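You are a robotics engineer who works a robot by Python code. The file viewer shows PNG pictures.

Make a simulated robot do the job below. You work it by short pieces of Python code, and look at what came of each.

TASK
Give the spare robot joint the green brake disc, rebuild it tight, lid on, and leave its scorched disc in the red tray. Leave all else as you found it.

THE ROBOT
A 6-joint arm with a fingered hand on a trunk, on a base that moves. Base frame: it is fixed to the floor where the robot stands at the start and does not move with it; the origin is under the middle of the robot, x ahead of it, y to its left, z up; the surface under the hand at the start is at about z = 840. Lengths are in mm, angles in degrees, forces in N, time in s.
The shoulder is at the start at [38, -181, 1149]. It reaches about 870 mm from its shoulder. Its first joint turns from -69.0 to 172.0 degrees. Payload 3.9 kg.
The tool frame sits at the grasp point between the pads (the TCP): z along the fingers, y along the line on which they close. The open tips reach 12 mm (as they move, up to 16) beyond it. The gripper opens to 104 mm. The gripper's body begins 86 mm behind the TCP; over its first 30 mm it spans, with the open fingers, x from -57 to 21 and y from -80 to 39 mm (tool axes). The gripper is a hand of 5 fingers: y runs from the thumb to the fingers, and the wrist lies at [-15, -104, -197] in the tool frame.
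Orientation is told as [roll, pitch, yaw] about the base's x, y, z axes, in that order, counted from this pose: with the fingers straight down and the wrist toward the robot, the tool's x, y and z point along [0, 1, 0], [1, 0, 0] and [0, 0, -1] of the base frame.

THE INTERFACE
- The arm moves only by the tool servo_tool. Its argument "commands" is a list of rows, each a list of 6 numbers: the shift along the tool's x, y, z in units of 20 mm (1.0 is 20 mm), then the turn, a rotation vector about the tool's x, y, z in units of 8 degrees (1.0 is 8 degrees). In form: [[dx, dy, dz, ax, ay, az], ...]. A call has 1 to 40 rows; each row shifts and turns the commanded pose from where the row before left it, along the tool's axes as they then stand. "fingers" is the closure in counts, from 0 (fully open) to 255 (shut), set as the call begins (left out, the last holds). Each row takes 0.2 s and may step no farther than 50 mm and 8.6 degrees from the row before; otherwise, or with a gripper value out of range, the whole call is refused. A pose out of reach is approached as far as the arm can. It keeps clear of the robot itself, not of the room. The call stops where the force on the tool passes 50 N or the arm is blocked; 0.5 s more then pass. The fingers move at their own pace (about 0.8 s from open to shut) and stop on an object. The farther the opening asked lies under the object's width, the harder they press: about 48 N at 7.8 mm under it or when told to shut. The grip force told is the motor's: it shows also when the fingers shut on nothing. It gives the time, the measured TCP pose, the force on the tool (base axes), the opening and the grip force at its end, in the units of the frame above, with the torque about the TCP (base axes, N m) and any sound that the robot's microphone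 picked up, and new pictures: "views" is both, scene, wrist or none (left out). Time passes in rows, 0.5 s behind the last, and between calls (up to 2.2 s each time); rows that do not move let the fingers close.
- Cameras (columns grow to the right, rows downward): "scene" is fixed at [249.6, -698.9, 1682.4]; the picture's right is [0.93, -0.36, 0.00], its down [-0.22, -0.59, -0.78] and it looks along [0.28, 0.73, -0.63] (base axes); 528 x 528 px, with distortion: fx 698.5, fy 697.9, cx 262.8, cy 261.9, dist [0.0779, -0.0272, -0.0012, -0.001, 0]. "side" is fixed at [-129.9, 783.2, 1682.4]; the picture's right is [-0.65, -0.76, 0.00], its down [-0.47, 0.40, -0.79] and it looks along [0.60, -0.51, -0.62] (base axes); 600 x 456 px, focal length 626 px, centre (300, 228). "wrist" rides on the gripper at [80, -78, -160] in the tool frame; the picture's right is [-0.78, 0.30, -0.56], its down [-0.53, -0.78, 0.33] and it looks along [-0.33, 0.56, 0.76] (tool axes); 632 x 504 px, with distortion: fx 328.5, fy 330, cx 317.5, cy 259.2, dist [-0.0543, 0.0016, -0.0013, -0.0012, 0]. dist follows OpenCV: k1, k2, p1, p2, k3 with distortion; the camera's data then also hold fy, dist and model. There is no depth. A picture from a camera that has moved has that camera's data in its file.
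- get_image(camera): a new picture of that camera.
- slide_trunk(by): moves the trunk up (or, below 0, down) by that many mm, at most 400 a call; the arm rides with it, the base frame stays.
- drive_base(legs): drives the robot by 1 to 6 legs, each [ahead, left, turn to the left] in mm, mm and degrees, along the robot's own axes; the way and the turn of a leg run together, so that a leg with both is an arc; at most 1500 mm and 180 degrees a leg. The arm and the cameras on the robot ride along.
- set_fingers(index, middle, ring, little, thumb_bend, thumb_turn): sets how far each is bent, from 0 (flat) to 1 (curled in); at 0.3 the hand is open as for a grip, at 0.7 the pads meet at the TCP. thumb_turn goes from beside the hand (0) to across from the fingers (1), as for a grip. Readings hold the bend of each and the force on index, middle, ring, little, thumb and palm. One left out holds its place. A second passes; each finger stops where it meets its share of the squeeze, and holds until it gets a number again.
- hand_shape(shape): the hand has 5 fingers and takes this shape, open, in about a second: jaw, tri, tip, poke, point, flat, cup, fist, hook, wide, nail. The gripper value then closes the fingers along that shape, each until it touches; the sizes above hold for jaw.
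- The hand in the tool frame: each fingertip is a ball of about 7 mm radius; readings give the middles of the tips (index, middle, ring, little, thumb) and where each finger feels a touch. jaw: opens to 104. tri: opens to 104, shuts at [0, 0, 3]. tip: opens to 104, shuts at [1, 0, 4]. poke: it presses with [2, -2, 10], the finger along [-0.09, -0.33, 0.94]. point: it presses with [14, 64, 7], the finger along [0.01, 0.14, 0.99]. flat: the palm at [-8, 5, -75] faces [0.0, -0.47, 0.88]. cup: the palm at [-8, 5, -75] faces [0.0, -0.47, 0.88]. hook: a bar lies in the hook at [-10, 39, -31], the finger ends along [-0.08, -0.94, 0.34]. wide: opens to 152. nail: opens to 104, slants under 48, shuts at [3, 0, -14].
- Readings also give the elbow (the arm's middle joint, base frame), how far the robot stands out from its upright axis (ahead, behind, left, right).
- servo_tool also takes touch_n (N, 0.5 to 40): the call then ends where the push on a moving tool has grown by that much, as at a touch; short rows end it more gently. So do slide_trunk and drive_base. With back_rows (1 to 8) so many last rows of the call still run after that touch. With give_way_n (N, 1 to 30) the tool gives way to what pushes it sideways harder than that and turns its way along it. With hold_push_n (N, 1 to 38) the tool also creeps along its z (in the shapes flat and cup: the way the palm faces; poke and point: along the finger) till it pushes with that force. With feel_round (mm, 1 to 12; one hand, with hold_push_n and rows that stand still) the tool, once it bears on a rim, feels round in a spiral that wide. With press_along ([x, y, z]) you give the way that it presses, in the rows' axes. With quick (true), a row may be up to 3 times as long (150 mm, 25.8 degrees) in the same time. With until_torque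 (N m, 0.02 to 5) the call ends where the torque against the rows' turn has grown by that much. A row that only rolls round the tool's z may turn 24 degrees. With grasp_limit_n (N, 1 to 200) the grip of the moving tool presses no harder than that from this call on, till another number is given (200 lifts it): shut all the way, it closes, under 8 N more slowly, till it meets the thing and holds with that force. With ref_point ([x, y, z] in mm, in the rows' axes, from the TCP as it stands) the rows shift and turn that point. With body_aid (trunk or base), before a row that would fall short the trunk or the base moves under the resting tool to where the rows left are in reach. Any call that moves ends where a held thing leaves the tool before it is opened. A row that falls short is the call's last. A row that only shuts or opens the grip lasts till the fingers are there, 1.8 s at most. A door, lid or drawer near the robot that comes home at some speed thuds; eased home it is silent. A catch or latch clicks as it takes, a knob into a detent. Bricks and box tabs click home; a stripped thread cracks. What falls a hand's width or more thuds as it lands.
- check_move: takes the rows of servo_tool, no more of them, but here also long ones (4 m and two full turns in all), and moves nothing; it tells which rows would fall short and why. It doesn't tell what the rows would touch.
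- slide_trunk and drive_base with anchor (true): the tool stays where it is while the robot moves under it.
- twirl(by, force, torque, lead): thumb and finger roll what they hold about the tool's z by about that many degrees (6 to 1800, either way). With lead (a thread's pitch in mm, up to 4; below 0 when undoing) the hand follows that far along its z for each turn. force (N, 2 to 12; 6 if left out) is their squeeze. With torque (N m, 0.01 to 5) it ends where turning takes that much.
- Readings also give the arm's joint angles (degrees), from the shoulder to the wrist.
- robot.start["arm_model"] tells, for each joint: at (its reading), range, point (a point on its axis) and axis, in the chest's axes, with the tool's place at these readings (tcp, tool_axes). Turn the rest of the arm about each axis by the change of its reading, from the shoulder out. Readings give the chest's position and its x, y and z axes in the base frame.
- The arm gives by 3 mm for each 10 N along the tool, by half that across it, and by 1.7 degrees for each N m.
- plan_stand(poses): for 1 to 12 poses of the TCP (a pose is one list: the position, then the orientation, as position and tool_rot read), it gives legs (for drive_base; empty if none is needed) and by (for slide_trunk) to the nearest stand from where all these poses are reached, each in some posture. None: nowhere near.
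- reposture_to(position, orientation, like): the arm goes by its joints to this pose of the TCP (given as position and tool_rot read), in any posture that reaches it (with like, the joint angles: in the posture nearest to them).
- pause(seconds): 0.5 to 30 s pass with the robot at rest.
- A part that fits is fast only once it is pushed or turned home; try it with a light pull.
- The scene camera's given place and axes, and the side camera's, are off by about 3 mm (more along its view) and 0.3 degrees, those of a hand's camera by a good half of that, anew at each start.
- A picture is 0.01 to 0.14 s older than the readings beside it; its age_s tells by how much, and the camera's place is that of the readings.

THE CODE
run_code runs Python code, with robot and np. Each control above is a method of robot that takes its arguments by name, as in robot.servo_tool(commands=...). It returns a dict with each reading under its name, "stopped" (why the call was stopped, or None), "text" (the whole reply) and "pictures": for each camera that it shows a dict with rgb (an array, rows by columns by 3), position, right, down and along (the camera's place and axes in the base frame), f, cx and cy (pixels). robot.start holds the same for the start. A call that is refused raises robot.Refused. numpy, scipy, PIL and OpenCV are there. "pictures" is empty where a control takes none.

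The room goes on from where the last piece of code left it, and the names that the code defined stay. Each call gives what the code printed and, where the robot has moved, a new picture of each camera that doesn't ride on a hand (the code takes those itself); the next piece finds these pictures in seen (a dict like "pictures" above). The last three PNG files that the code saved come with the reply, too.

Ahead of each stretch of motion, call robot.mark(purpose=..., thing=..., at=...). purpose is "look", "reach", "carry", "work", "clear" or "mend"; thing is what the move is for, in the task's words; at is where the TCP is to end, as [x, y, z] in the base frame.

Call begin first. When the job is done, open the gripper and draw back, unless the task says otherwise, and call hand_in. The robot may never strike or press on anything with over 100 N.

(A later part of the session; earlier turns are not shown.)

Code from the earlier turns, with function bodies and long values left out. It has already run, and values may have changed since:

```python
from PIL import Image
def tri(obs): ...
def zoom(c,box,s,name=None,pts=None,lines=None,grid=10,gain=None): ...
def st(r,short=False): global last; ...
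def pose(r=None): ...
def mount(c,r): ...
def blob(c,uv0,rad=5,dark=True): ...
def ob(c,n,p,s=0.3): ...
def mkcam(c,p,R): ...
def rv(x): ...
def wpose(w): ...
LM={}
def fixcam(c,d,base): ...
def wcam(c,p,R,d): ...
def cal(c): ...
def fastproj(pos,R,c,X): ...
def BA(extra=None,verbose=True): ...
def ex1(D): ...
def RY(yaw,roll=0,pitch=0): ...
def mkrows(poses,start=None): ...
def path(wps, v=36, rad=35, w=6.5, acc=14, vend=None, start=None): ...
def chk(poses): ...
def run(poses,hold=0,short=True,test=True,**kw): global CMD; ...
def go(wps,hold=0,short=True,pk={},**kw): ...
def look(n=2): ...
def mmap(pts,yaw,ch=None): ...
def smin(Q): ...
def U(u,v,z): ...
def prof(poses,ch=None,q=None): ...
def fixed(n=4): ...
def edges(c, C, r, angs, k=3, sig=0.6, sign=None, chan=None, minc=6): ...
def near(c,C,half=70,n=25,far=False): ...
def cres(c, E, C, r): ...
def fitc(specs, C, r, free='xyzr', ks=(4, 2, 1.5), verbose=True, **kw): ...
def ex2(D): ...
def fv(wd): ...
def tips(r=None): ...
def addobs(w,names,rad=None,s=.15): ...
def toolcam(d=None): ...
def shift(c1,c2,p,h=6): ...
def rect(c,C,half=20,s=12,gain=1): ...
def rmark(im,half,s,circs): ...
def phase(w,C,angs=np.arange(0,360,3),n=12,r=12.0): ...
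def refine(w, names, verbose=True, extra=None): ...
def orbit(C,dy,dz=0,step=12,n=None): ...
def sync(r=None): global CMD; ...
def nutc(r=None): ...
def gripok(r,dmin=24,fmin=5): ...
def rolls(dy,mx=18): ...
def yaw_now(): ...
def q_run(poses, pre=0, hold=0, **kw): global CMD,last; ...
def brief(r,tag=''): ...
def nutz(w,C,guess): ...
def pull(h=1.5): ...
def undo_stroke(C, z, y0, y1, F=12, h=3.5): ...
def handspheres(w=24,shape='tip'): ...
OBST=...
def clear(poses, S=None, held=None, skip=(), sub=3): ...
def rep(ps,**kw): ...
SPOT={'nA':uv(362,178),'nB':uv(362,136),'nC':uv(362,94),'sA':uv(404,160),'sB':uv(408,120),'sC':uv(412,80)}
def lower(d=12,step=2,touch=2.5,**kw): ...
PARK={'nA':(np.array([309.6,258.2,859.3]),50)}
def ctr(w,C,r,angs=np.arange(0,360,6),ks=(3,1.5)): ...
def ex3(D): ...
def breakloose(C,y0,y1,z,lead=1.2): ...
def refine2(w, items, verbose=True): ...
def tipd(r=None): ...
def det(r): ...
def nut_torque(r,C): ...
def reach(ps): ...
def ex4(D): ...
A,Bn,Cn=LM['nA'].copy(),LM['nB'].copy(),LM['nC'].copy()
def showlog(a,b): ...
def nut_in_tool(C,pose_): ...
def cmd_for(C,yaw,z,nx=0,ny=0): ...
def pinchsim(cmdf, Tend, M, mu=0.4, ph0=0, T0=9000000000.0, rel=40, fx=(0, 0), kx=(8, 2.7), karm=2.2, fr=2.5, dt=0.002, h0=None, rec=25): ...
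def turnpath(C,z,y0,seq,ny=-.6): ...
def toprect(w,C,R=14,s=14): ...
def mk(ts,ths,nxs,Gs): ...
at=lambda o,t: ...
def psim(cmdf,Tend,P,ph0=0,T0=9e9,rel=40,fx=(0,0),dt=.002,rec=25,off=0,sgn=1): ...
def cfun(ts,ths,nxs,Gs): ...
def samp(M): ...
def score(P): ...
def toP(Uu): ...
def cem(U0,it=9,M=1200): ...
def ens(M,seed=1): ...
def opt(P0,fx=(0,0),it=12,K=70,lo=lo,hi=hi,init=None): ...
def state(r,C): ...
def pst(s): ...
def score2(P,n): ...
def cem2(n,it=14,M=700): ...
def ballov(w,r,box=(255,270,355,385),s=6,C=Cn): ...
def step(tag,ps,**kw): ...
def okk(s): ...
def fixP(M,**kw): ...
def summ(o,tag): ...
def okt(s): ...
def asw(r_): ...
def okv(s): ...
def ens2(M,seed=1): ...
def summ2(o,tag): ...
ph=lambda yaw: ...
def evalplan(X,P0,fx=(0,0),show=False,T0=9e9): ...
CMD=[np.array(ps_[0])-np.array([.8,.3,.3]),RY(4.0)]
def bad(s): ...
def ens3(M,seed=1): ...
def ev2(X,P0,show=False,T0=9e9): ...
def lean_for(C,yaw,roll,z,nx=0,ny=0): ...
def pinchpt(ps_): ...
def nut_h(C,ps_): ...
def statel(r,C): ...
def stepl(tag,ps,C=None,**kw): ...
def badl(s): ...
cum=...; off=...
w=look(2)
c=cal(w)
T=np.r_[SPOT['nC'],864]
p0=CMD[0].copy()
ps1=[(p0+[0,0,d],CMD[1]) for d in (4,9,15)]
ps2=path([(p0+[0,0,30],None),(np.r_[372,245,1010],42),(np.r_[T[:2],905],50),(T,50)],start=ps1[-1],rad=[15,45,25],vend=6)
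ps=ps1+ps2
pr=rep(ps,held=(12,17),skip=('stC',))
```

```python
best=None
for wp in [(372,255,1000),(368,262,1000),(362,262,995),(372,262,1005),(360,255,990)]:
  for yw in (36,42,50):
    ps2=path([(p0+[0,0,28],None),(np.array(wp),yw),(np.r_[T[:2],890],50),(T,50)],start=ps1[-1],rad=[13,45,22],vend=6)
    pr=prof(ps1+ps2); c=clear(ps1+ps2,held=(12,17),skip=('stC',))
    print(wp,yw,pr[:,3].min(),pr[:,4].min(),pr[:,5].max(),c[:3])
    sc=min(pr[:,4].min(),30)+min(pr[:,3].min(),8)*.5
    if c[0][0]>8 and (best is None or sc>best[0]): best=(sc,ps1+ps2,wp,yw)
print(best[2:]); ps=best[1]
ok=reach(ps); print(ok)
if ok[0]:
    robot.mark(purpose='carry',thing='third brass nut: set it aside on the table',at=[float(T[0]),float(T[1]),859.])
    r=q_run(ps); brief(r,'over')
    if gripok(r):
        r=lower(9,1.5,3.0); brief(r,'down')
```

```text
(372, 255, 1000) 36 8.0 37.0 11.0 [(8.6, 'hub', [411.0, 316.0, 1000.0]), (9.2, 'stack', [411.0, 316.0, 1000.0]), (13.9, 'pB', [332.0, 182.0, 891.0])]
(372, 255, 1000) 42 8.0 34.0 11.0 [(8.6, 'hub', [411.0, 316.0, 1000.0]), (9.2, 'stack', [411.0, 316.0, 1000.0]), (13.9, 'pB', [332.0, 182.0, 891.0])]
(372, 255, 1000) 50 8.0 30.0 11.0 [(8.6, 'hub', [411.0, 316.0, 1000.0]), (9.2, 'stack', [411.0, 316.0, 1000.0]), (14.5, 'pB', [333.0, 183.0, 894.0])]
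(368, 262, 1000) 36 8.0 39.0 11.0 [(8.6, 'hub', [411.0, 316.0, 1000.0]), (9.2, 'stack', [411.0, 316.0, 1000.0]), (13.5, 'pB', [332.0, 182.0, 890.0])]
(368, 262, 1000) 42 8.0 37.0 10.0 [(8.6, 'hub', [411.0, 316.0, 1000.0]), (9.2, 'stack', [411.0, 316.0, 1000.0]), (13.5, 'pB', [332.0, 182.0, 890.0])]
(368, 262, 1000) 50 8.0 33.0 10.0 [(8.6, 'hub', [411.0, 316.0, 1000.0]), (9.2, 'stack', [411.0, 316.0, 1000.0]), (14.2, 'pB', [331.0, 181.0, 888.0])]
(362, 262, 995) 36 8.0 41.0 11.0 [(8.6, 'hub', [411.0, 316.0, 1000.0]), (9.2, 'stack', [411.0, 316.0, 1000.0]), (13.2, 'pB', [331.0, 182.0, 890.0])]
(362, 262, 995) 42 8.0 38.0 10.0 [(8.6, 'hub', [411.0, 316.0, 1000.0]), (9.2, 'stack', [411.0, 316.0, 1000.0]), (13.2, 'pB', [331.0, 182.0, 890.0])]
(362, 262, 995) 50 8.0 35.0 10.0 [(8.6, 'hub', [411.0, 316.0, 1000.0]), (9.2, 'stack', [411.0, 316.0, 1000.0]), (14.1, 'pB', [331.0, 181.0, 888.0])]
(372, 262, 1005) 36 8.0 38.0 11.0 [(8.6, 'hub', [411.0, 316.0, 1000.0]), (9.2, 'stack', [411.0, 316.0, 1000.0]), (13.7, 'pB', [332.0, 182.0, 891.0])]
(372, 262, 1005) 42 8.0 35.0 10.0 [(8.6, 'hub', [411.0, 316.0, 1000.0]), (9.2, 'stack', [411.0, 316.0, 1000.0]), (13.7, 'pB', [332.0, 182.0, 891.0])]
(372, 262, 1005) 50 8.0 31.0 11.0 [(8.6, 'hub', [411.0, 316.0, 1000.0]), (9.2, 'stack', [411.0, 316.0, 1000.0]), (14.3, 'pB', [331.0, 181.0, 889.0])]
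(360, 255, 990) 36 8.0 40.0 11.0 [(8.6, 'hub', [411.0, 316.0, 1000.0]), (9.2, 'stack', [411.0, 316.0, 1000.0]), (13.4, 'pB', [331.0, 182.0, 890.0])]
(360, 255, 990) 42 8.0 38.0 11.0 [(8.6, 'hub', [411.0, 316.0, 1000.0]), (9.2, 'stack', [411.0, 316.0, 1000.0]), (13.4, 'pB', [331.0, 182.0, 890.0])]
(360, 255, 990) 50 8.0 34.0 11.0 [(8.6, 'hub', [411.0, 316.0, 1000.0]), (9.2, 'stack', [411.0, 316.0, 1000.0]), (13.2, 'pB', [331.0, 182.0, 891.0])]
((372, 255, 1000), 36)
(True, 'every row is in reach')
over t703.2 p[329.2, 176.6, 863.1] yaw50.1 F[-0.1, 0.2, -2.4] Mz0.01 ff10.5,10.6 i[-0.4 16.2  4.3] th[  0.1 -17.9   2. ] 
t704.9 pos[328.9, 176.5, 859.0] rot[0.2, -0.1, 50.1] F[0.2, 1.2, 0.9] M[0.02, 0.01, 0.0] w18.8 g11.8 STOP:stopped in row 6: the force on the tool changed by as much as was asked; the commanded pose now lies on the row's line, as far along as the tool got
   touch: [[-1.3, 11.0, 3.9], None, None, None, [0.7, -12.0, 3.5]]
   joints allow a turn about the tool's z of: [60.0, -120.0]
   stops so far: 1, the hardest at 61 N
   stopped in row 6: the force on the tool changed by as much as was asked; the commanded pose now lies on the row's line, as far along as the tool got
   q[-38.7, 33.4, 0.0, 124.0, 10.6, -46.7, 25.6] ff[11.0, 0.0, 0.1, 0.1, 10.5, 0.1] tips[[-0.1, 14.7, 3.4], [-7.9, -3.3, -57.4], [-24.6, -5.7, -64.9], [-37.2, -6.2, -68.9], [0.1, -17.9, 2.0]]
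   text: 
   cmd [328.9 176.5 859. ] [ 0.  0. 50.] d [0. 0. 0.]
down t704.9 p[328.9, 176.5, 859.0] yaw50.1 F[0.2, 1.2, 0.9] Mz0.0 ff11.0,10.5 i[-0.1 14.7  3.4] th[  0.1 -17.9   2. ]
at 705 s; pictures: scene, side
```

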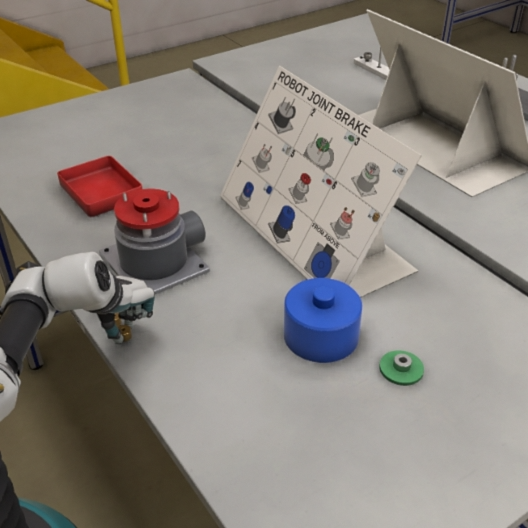

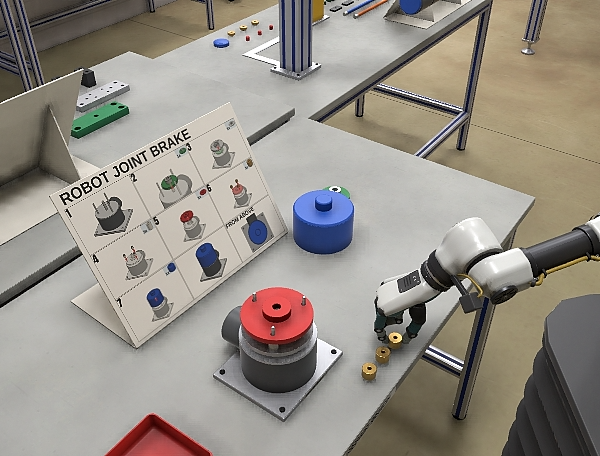

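```python
PARK['nC']=(np.array([329.2,176.8,859.2]),50)
OBST['pC']=(329.2,176.8,12.5,863)
CMD[0]=np.array([329.2,176.8,859.2])
S1,D1=fixed(4)
H=np.array([424.1,360.2,1016.])
p0=CMD[0].copy()
ps=path([(p0+[0,0,45],None),(np.array([362,262,1000]),50),(H+[-18,-28,6],53),(H,53)],rad=[25,45,20])
ok=reach(ps); print(ok); pr=rep(ps,S=handspheres(34))
if ok[0] and pr[:,4].min()>25:
    robot.mark(purpose='clear',thing='third brass nut',at=[float(x) for x in p0+[0,0,40]])
    r=q_run(ps[:3],pre=1,fingers=fv(34)) if False else None
    robot.mark(purpose='reach',thing='red plate',at=[424.1,360.2,986.])
    r=q_run(ps,pre=1,fingers=fv(34)); brief(r,'over hub')
    r=robot.hand_shape(shape='tri'); st(r)
    w=look(2); refine(w,['s-+','s--','tA','tB']); Image.fromarray(w['rgb']).save('w.png')
```

```text
(True, 'every row is in reach')
rows 11 margin 8.0 smin 32.0 dq 9.0 [(2.5, 'pC', [329.0, 177.0, 865.0]), (13.9, 'stC', [385.0, 298.0, 1011.0]), (14.4, 'pB', [329.0, 177.0, 862.0]), (20.0, 'hub', [424.0, 360.0, 1016.0])]
over hub t709.0 p[424.1, 360.8, 1015.2] yaw52.9 F[0.1, 0.0, 0.0] Mz-0.03 ff0.1,0.1 i[ 0.4 23.9  3.8] th[  0.1 -25.4   2.3] 
t709.9 pos[424.1, 360.9, 1015.2] rot[-0.1, 0.0, 52.9] F[-0.6, 0.4, 0.0] M[0.02, 0.01, 0.03] w96.3 g0.1
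   stops so far: 1, the hardest at 61 N
   q[12.2, 15.8, 0.0, 117.5, 15.6, -91.6, 5.1] ff[0.0, 0.0, 0.1, 0.0, 0.0, 0.1] tips[[8.2, 57.7, 3.5], [-8.6, 54.0, 4.8], [-25.2, -7.1, -55.0], [-35.3, -8.1, -62.0], [-0.1, -58.9, 1.8]]
  refine n 2 d [-0.3 -0.9  0.  -0.   0.   0. ] res 0.24371206975075665 pose [ 424.   359.5 1015.2] [-0.1  0.  53. ]
at 710 s; pictures: scene, side, w.png
```

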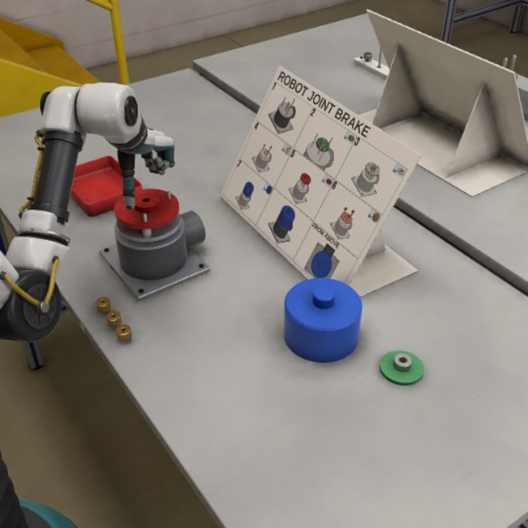

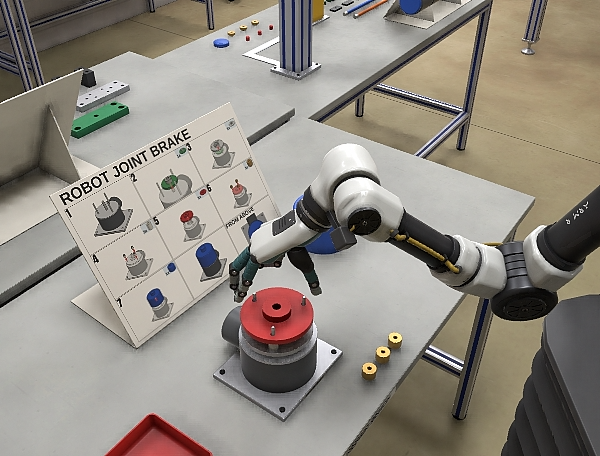

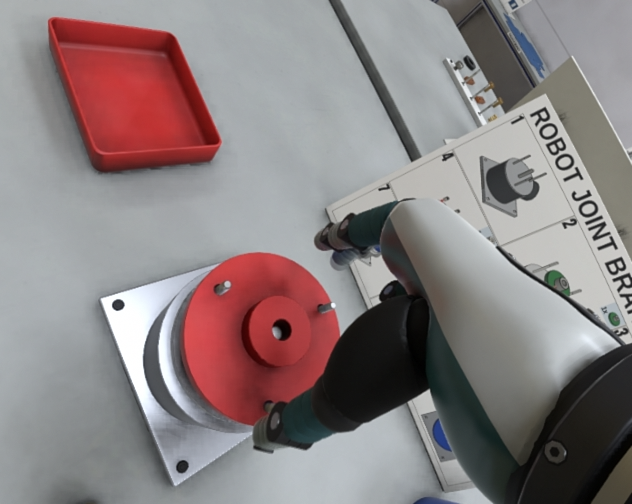

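```python
c=cal(w); cs=cal(S1); cd=cal(D1)
al=np.arange(0,360,5)
xh=fitc([(c,al),(cs,al),(cd,al)],LM['rhub'],22.5)
xp=fitc([(c,np.arange(40,220,4)),(cs,al),(cd,al)],[424.1,360.2,973],57.5)
cir=lambda C,r:np.array([[C[0]+r*np.cos(a),C[1]+r*np.sin(a),C[2]] for a in np.radians(np.arange(0,360,10))])
zoom(c,(170,240,350,440),6,'w.png',lines=[cir(xh[:3],xh[3]),cir(xp[:3],xp[3])],pts=[LM['tA'],LM['tB'],[411.2,316.1,987.7]],grid=20)
zoom(cd,(225,275,335,375),10,'d.png',lines=[cir(xh[:3],xh[3]),cir(xp[:3],xp[3])],pts=[LM['tA'],LM['tB'],[411.2,316.1,987.7]],grid=20)
zoom(cs,(105,180,195,270),11,'s.png',grid=20)
```

```text
fit [424.1 361.2 984.6  22.5] med|res| 0.13 n 171
  fit [424.3 361.3 971.9  57.7] med|res| 0.13 n 177
at 710 s; pictures: w.png, d.png, s.png
```

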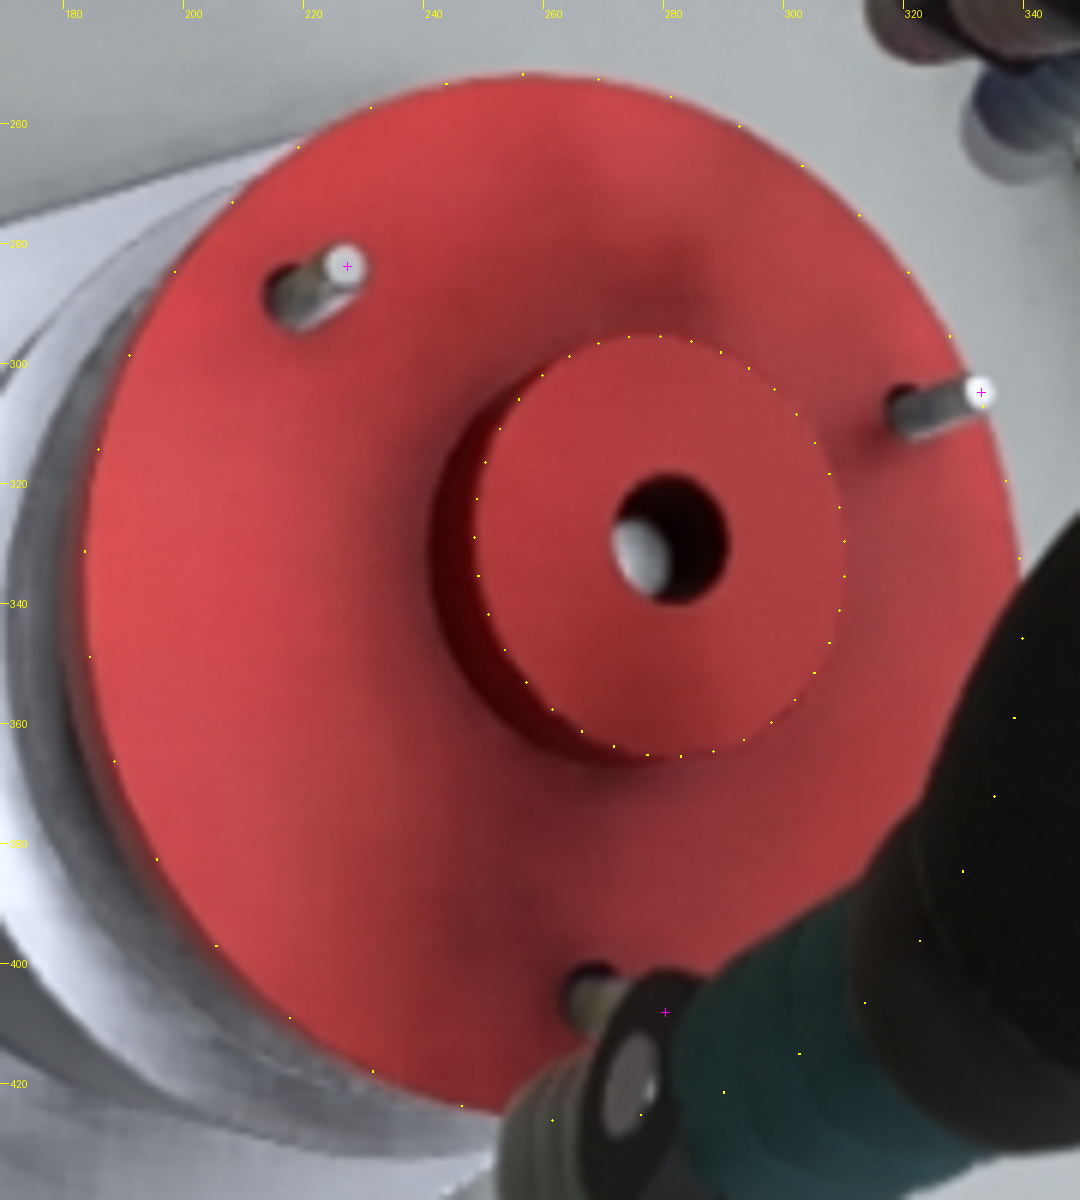

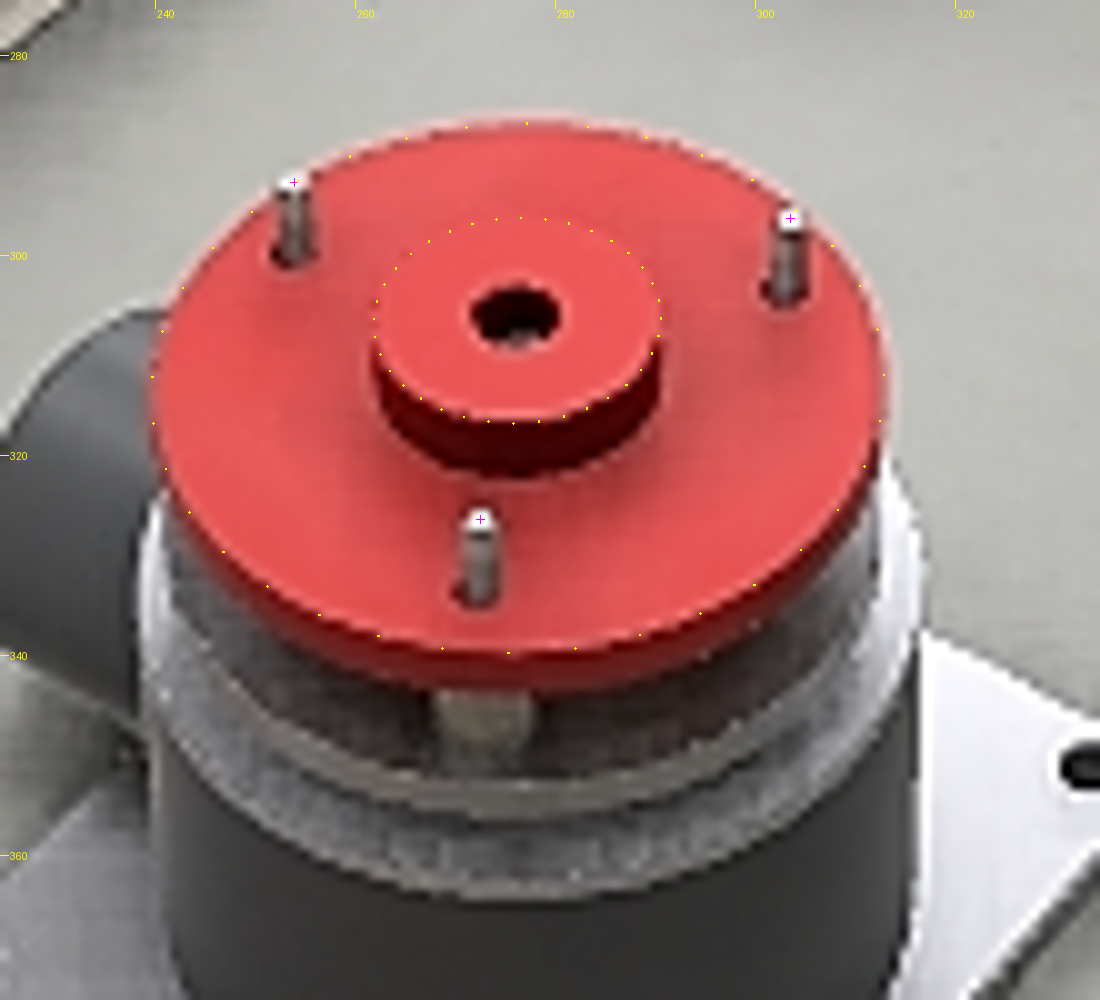

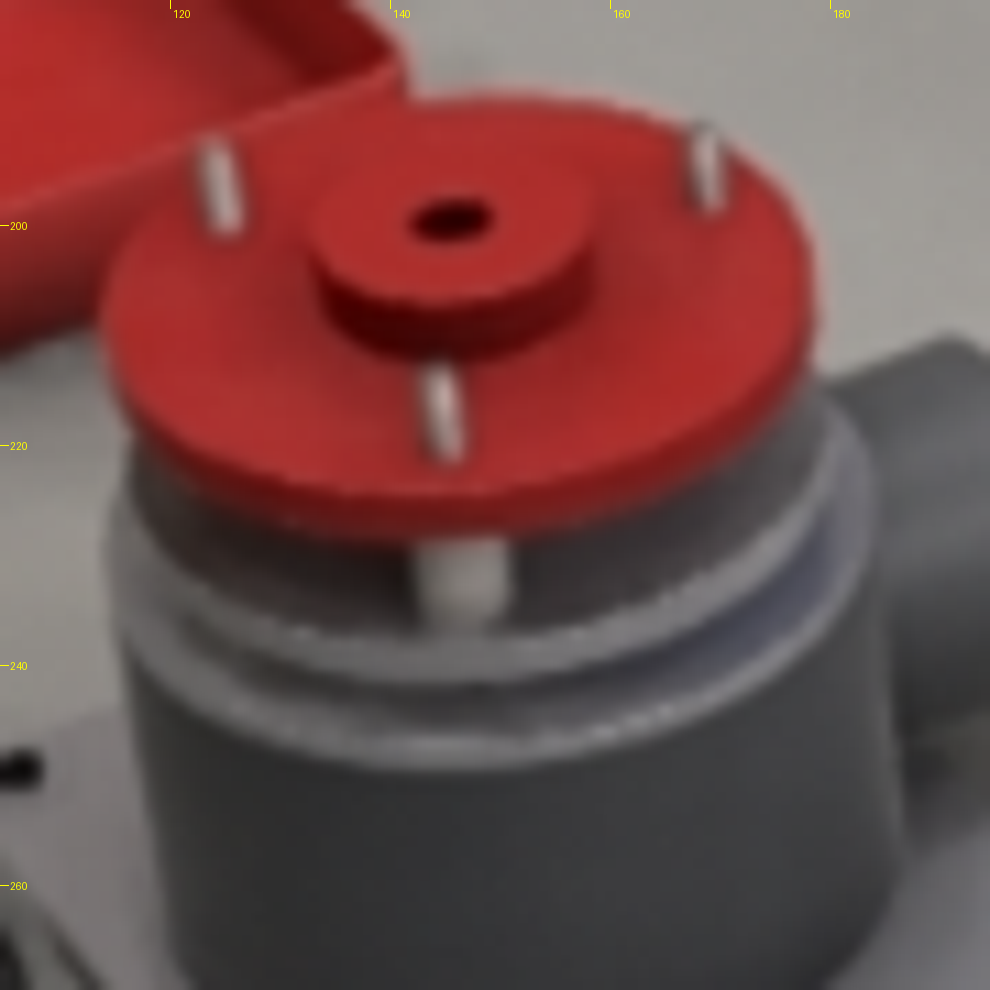

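```python
RC=np.array([424.15,360.9])
g=cmd_for(RC,53,986.0,0,1.3)
ps=path([g],v=14,acc=7,vend=3)
print(len(ps),clear(ps,S=handspheres(58,'tri')))
r=q_run(ps,hold=1,fingers=fv(58)); brief(r,'down'); print(r['fingertips'])
if not r['stopped'] and np.linalg.norm(r['ft_force'])<4:
    r=q_run([],hold=3,fingers=255,grasp_limit_n=22); brief(r,'grip'); det(r); print(r['fingertips'],r['finger forces'])
    w=look(2); refine(w,['s-+','s--','tA','tB']); Image.fromarray(w['rgb']).save('w.png')
```

```text
5 [(1.5, 'stack', [423.0, 360.0, 986.0]), (4.6, 'hub', [423.0, 360.0, 988.0]), (7.1, 'stC', [423.0, 360.0, 990.0]), (9.3, 'stB', [423.0, 360.0, 990.0])]
down t713.9 p[424.2, 358.7, 985.7] yaw52.9 F[-1.1, 1.0, 0.5] Mz0.02 ff0.1,0.0 i[ 8.9 36.5  3.9] th[  0.4 -36.    2.4] 
[[8.9, 36.5, 3.9], [-7.9, 36.0, 4.2], [-25.2, -7.1, -55.0], [-35.6, -8.0, -60.7], [0.4, -36.0, 2.4]]
grip t715.7 p[424.3, 358.7, 985.4] yaw52.9 F[0.45, 0.28, 0.16] Mz-0.05 ff10.8,20.7 i[ 9.4 26.   3.4] th[  0.9 -27.4   3.2] 
   d 53.4 w 35.0 g 22.5 [[8.1, 22.0, 4.6], [-7.7, 21.9, 3.8], None, None, [0.9, -22.1, 2.8]] F [0.0, -0.4, -0.2] M [0.0, -0.04, -0.05] None
[[9.4, 26.0, 3.4], [-8.2, 25.8, 3.7], [-24.8, -7.7, -60.9], [-36.1, -8.6, -67.3], [0.9, -27.4, 3.2]] [10.8, 10.4, 0.1, 0.0, 20.7, 0.0]
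  refine n 2 d [ 0.8 -0.1 -0.1 -0.  -0.   0. ] res 0.541243160023015 pose [423.7 358.8 985.2] [-0.2 -0.  52.9]
at 716 s; pictures: scene, side, w.png
```

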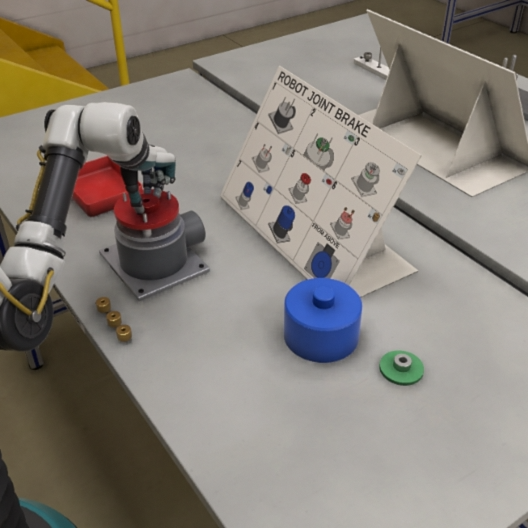

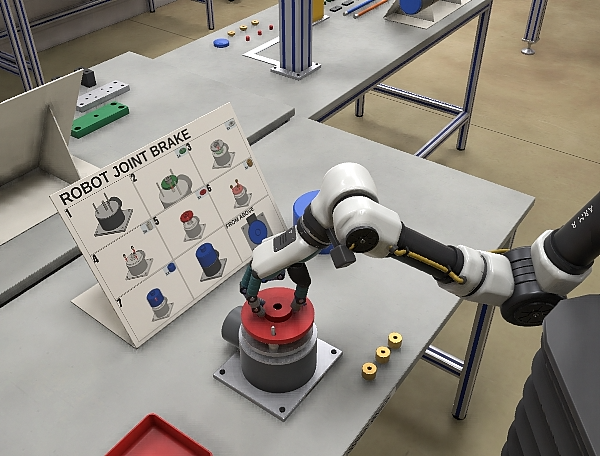

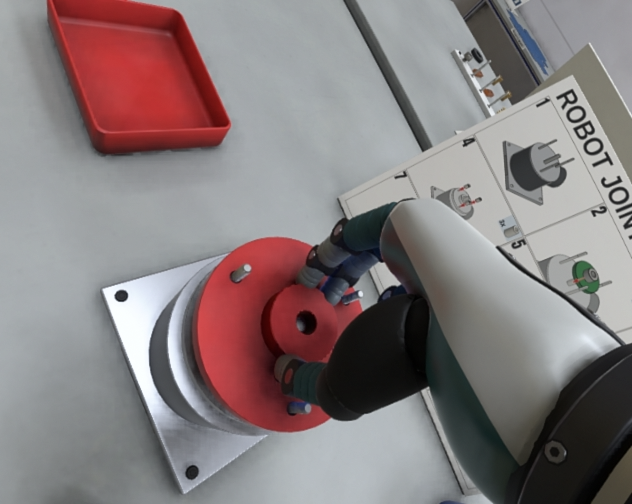

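```python
W_RED0=w; RED_ON=(CMD[0].copy(),53)
p0=CMD[0].copy()
ps1=[(p0+[0,0,d],CMD[1]) for d in (3,8,15,24,34,43,48)]
for yw in (53,45,35):
    T=U(640,75,872)
    ps2=path([(U(615,175,1030),(53+yw)/2),(U(640,75,935),yw),(T,yw)],start=ps1[-1],rad=[60,35],vend=6)
    print(yw,reach(ps1+ps2+[(T-[0,0,12],RY(yw))])); pr=rep(ps1+ps2,S=handspheres(45,'tri'),held=(58,22),skip=('stack','hub','housing','stA','stB','stC'))
robot.mark(purpose='carry',thing='red plate: lift it off and set it aside',at=[float(x) for x in U(640,75,863)])
r=q_run(ps1,hold=2,touch_n=None) if False else q_run(ps1,hold=2); brief(r,'lift'); det(r)
w=look(2); refine(w,['s-+','s--']); Image.fromarray(w['rgb']).save('w.png')
S,D=fixed(3); zoom(D,(215,250,345,380),8,'d.png',grid=20); zoom(S,(95,160,205,270),9,'s.png',grid=20)
```

```text
53 (True, 'every row is in reach')
rows 20 margin 21.0 smin 67.0 dq 6.0 [(38.8, 'boss', [578.0, 273.0, 986.0]), (39.7, 'lid', [604.0, 224.0, 872.0]), (68.1, 'lidknob', [604.0, 224.0, 872.0]), (102.0, 'pA', [423.0, 360.0, 987.0])]
45 (True, 'every row is in reach')
rows 20 margin 21.0 smin 67.0 dq 5.0 [(38.8, 'boss', [578.0, 273.0, 986.0]), (39.7, 'lid', [604.0, 224.0, 872.0]), (73.8, 'lidknob', [604.0, 224.0, 872.0]), (102.0, 'pA', [423.0, 360.0, 987.0])]
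35 (True, 'every row is in reach')
rows 20 margin 21.0 smin 67.0 dq 5.0 [(38.8, 'boss', [578.0, 273.0, 986.0]), (39.7, 'lid', [604.0, 224.0, 872.0]), (82.7, 'lidknob', [604.0, 224.0, 872.0]), (102.0, 'pA', [423.0, 360.0, 987.0])]
lift t717.6 p[422.7, 360.9, 1033.3] yaw52.9 F[-0.1, -0.1, -4.66] Mz0.01 ff10.4,20.6 i[ 9.4 26.   3.4] th[  0.9 -27.4   3.2] 
   d 53.4 w 34.6 g 21.9 [[7.8, 21.8, 4.1], [-6.6, 21.0, 4.4], None, None, [-0.5, -21.3, 3.0]] F [-0.3, 0.2, -5.8] M [0.02, -0.02, 0.01] None
  refine n 2 d [ 0.7 -0.2  0.2 -0.  -0.   0. ] res 0.5964172020229341 pose [ 423.4  360.3 1032.7] [-0.1 -0.  53. ]
at 718 s; pictures: scene, side, w.png, d.png, s.png
```

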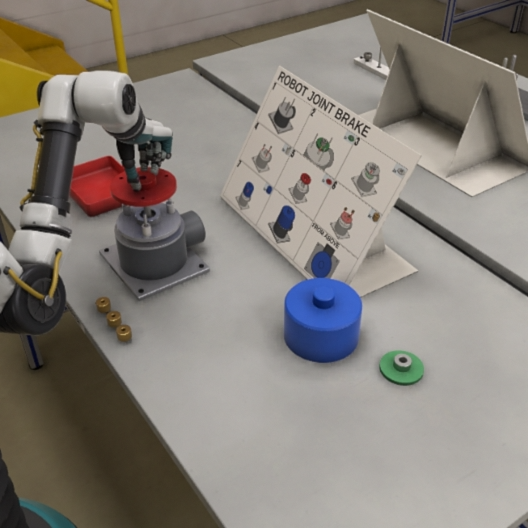

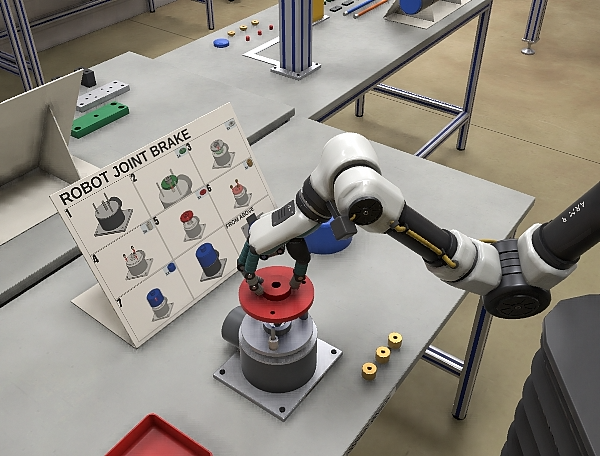

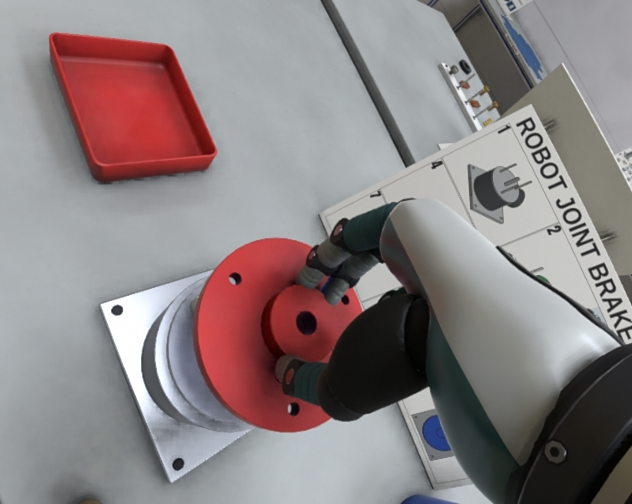

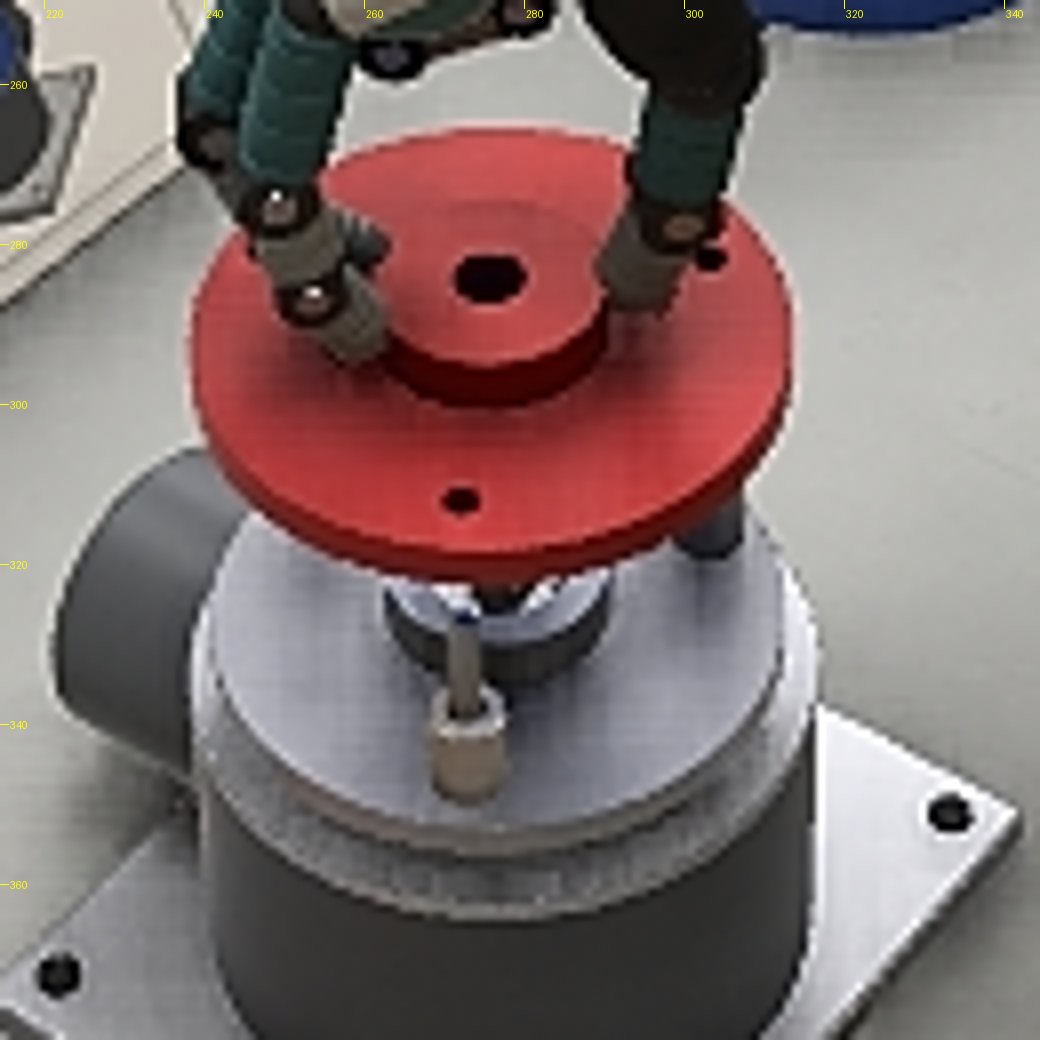

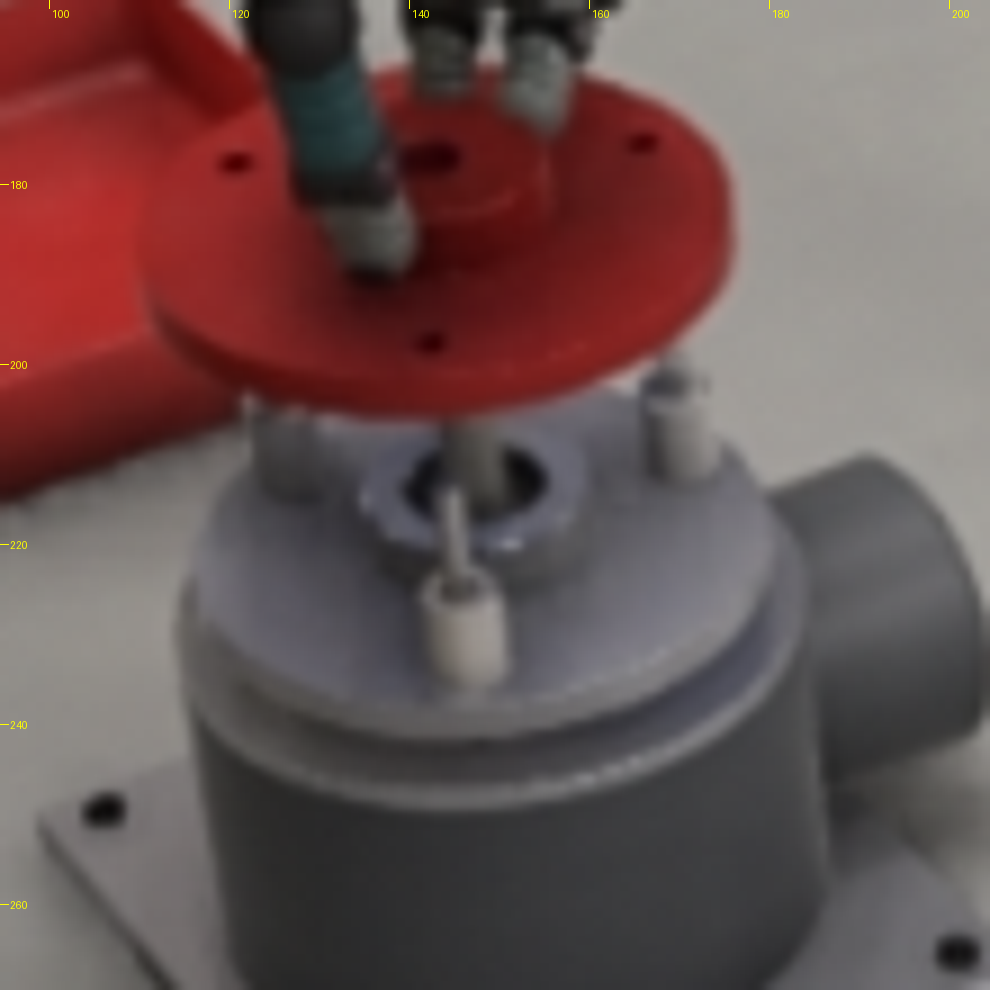

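```python
W_RED1=w
T=U(640,75,869)
ps2=path([(U(615,175,1032),None),(U(640,75,935),None),(T,None)],rad=[60,35],vend=5,v=32,acc=11)
r=q_run(ps2,hold=1); brief(r,'over')
if not r['stopped'] and tipd(r)>48:
    r=lower(10,1.5,3.5); brief(r,'down')
S,D=fixed(4); zoom(D,(215,275,345,385),9,'d.png',grid=20); zoom(S,(95,170,205,270),10,'s.png',grid=20)
w=look(2); Image.fromarray(w['rgb']).save('w.png')
```

```text
over t721.5 p[604.9, 224.1, 869.8] yaw52.9 F[-0.2, -0.4, -4.1] Mz0.0 ff11.8,21.5 i[ 9.4 26.   3.4] th[  0.9 -27.4   3.2] 
t723.1 pos[604.5, 223.9, 863.5] rot[-0.1, 0.0, 52.9] F[0.2, 1.1, -3.5] M[0.0, 0.02, -0.01] w33.6 g21.7 STOP:stopped in row 6: the force on the tool changed by as much as was asked; the commanded pose now lies on the row's line, as far along as the tool got
   touch: [[7.7, 22.2, 4.4], [-5.9, 21.4, 3.6], None, None, [0.0, -22.3, 2.8]]
   joints allow a turn about the tool's z of: [120.0, -40.0]
   stops so far: 1, the hardest at 61 N
   stopped in row 6: the force on the tool changed by as much as was asked; the commanded pose now lies on the row's line, as far along as the tool got
   q[12.8, 39.2, 0.0, 72.3, 47.9, -53.0, -17.1] ff[12.4, 12.2, 0.0, 0.0, 21.4, 0.0] tips[[9.4, 26.0, 3.4], [-7.6, 26.2, 3.6], [-25.0, -4.0, -65.1], [-37.0, -4.8, -71.0], [0.9, -27.4, 3.2]]
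   text: 
   cmd [604.5 223.9 863.5] [ 0.  0. 53.] d [0. 0. 0.]
down t723.1 p[604.5, 223.9, 863.5] yaw52.9 F[0.2, 1.1, -3.5] Mz-0.01 ff12.4,21.4 i[ 9.4 26.   3.4] th[  0.9 -27.4   3.2]
at 723 s; pictures: scene, side, d.png, s.png, w.png
```

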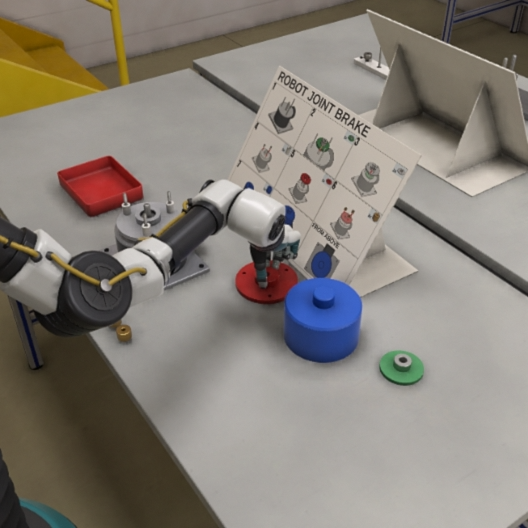

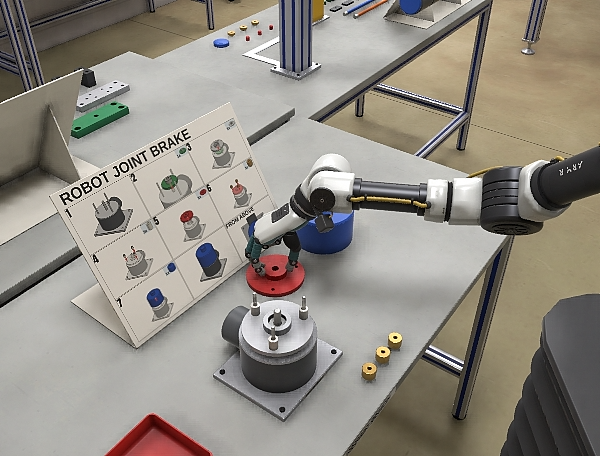

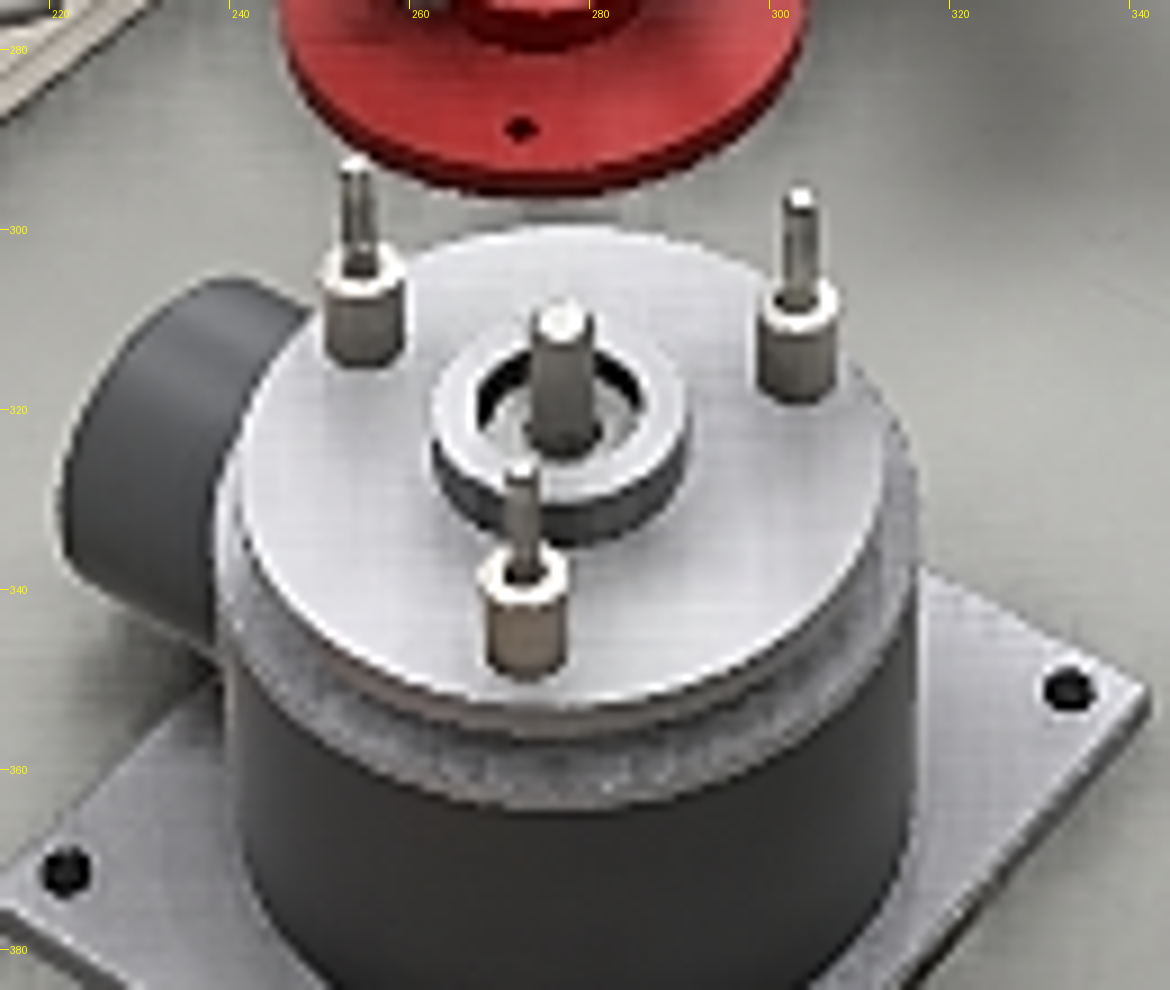

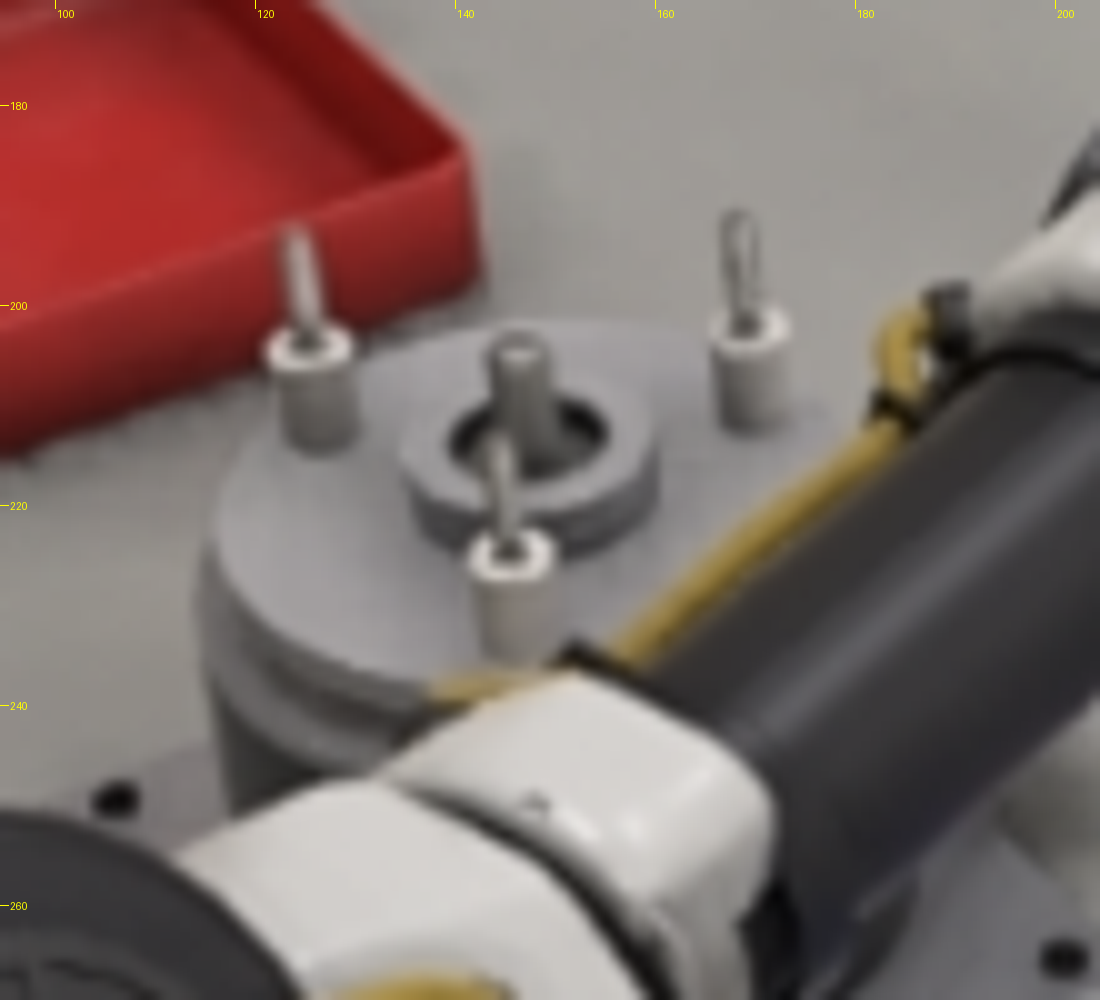

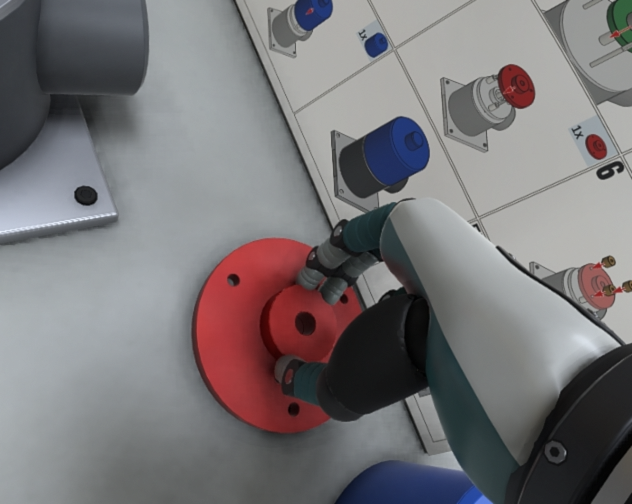

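```python
RED_PARK=(np.array([604.6,224.2,863.5]),53); W_RED2=w
S2,D2=S,D
cs=cal(S); cd=cal(D); al=np.arange(0,360,10)
ST={'A':np.array([392.3,393.45]),'B':np.array([468.5,371.1]),'C':np.array([411.2,316.1])}
L=[]
for k,v in ST.items():
    x=fitc([(cs,al),(cd,al)],[*v,965],7.3,ks=(1.5,1.2)); L.append(cir(x[:3],x[3]))
xg=fitc([(cd,np.arange(0,360,4)),(cs,np.arange(100,250,4))],[424.1,360.2,943],57.5,ks=(3,2,1.5)); L.append(cir(xg[:3],xg[3]))
xgh=fitc([(cd,al),(cs,al)],[424.1,360.2,954],21,ks=(2,1.5)); L.append(cir(xgh[:3],xgh[3]))
xgi=fitc([(cd,al),(cs,al)],[424.1,360.2,954],14,ks=(1.5,1.2)); L.append(cir(xgi[:3],xgi[3]))
print('shaft',tri([(cd,[277.0,310.0]),(cs,[146.5,204.6])]))
print('stud tops',tri([(cd,[303.3,296.3]),(cs,[144.2,213.2])]))
zoom(cd,(225,285,335,375),11,'d.png',grid=20,lines=L); zoom(cs,(105,180,195,260),12,'s.png',grid=20,lines=L)
```

```text
fit [392.1 393.7 964.9   5.7] med|res| 0.17 n 56
  fit [470.2 370.9 963.2   5.7] med|res| 0.21 n 44
  fit [410.7 314.6 964.4   7.3] med|res| 0.18 n 54
  fit [424.2 361.1 942.1  57.8] med|res| 0.13 n 115
  fit [424.  361.3 954.6  22.4] med|res| 0.18 n 53
  fit [424.1 361.1 955.4  14.5] med|res| 0.17 n 64
shaft (array([424.4, 359.7, 975.3]), [array([0., 0.]), array([ 0., -0.])])
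stud tops (array([411.3, 316.4, 987.7]), [array([0., 0.]), array([ 0., -0.])])
at 723 s; pictures: d.png, s.png
```

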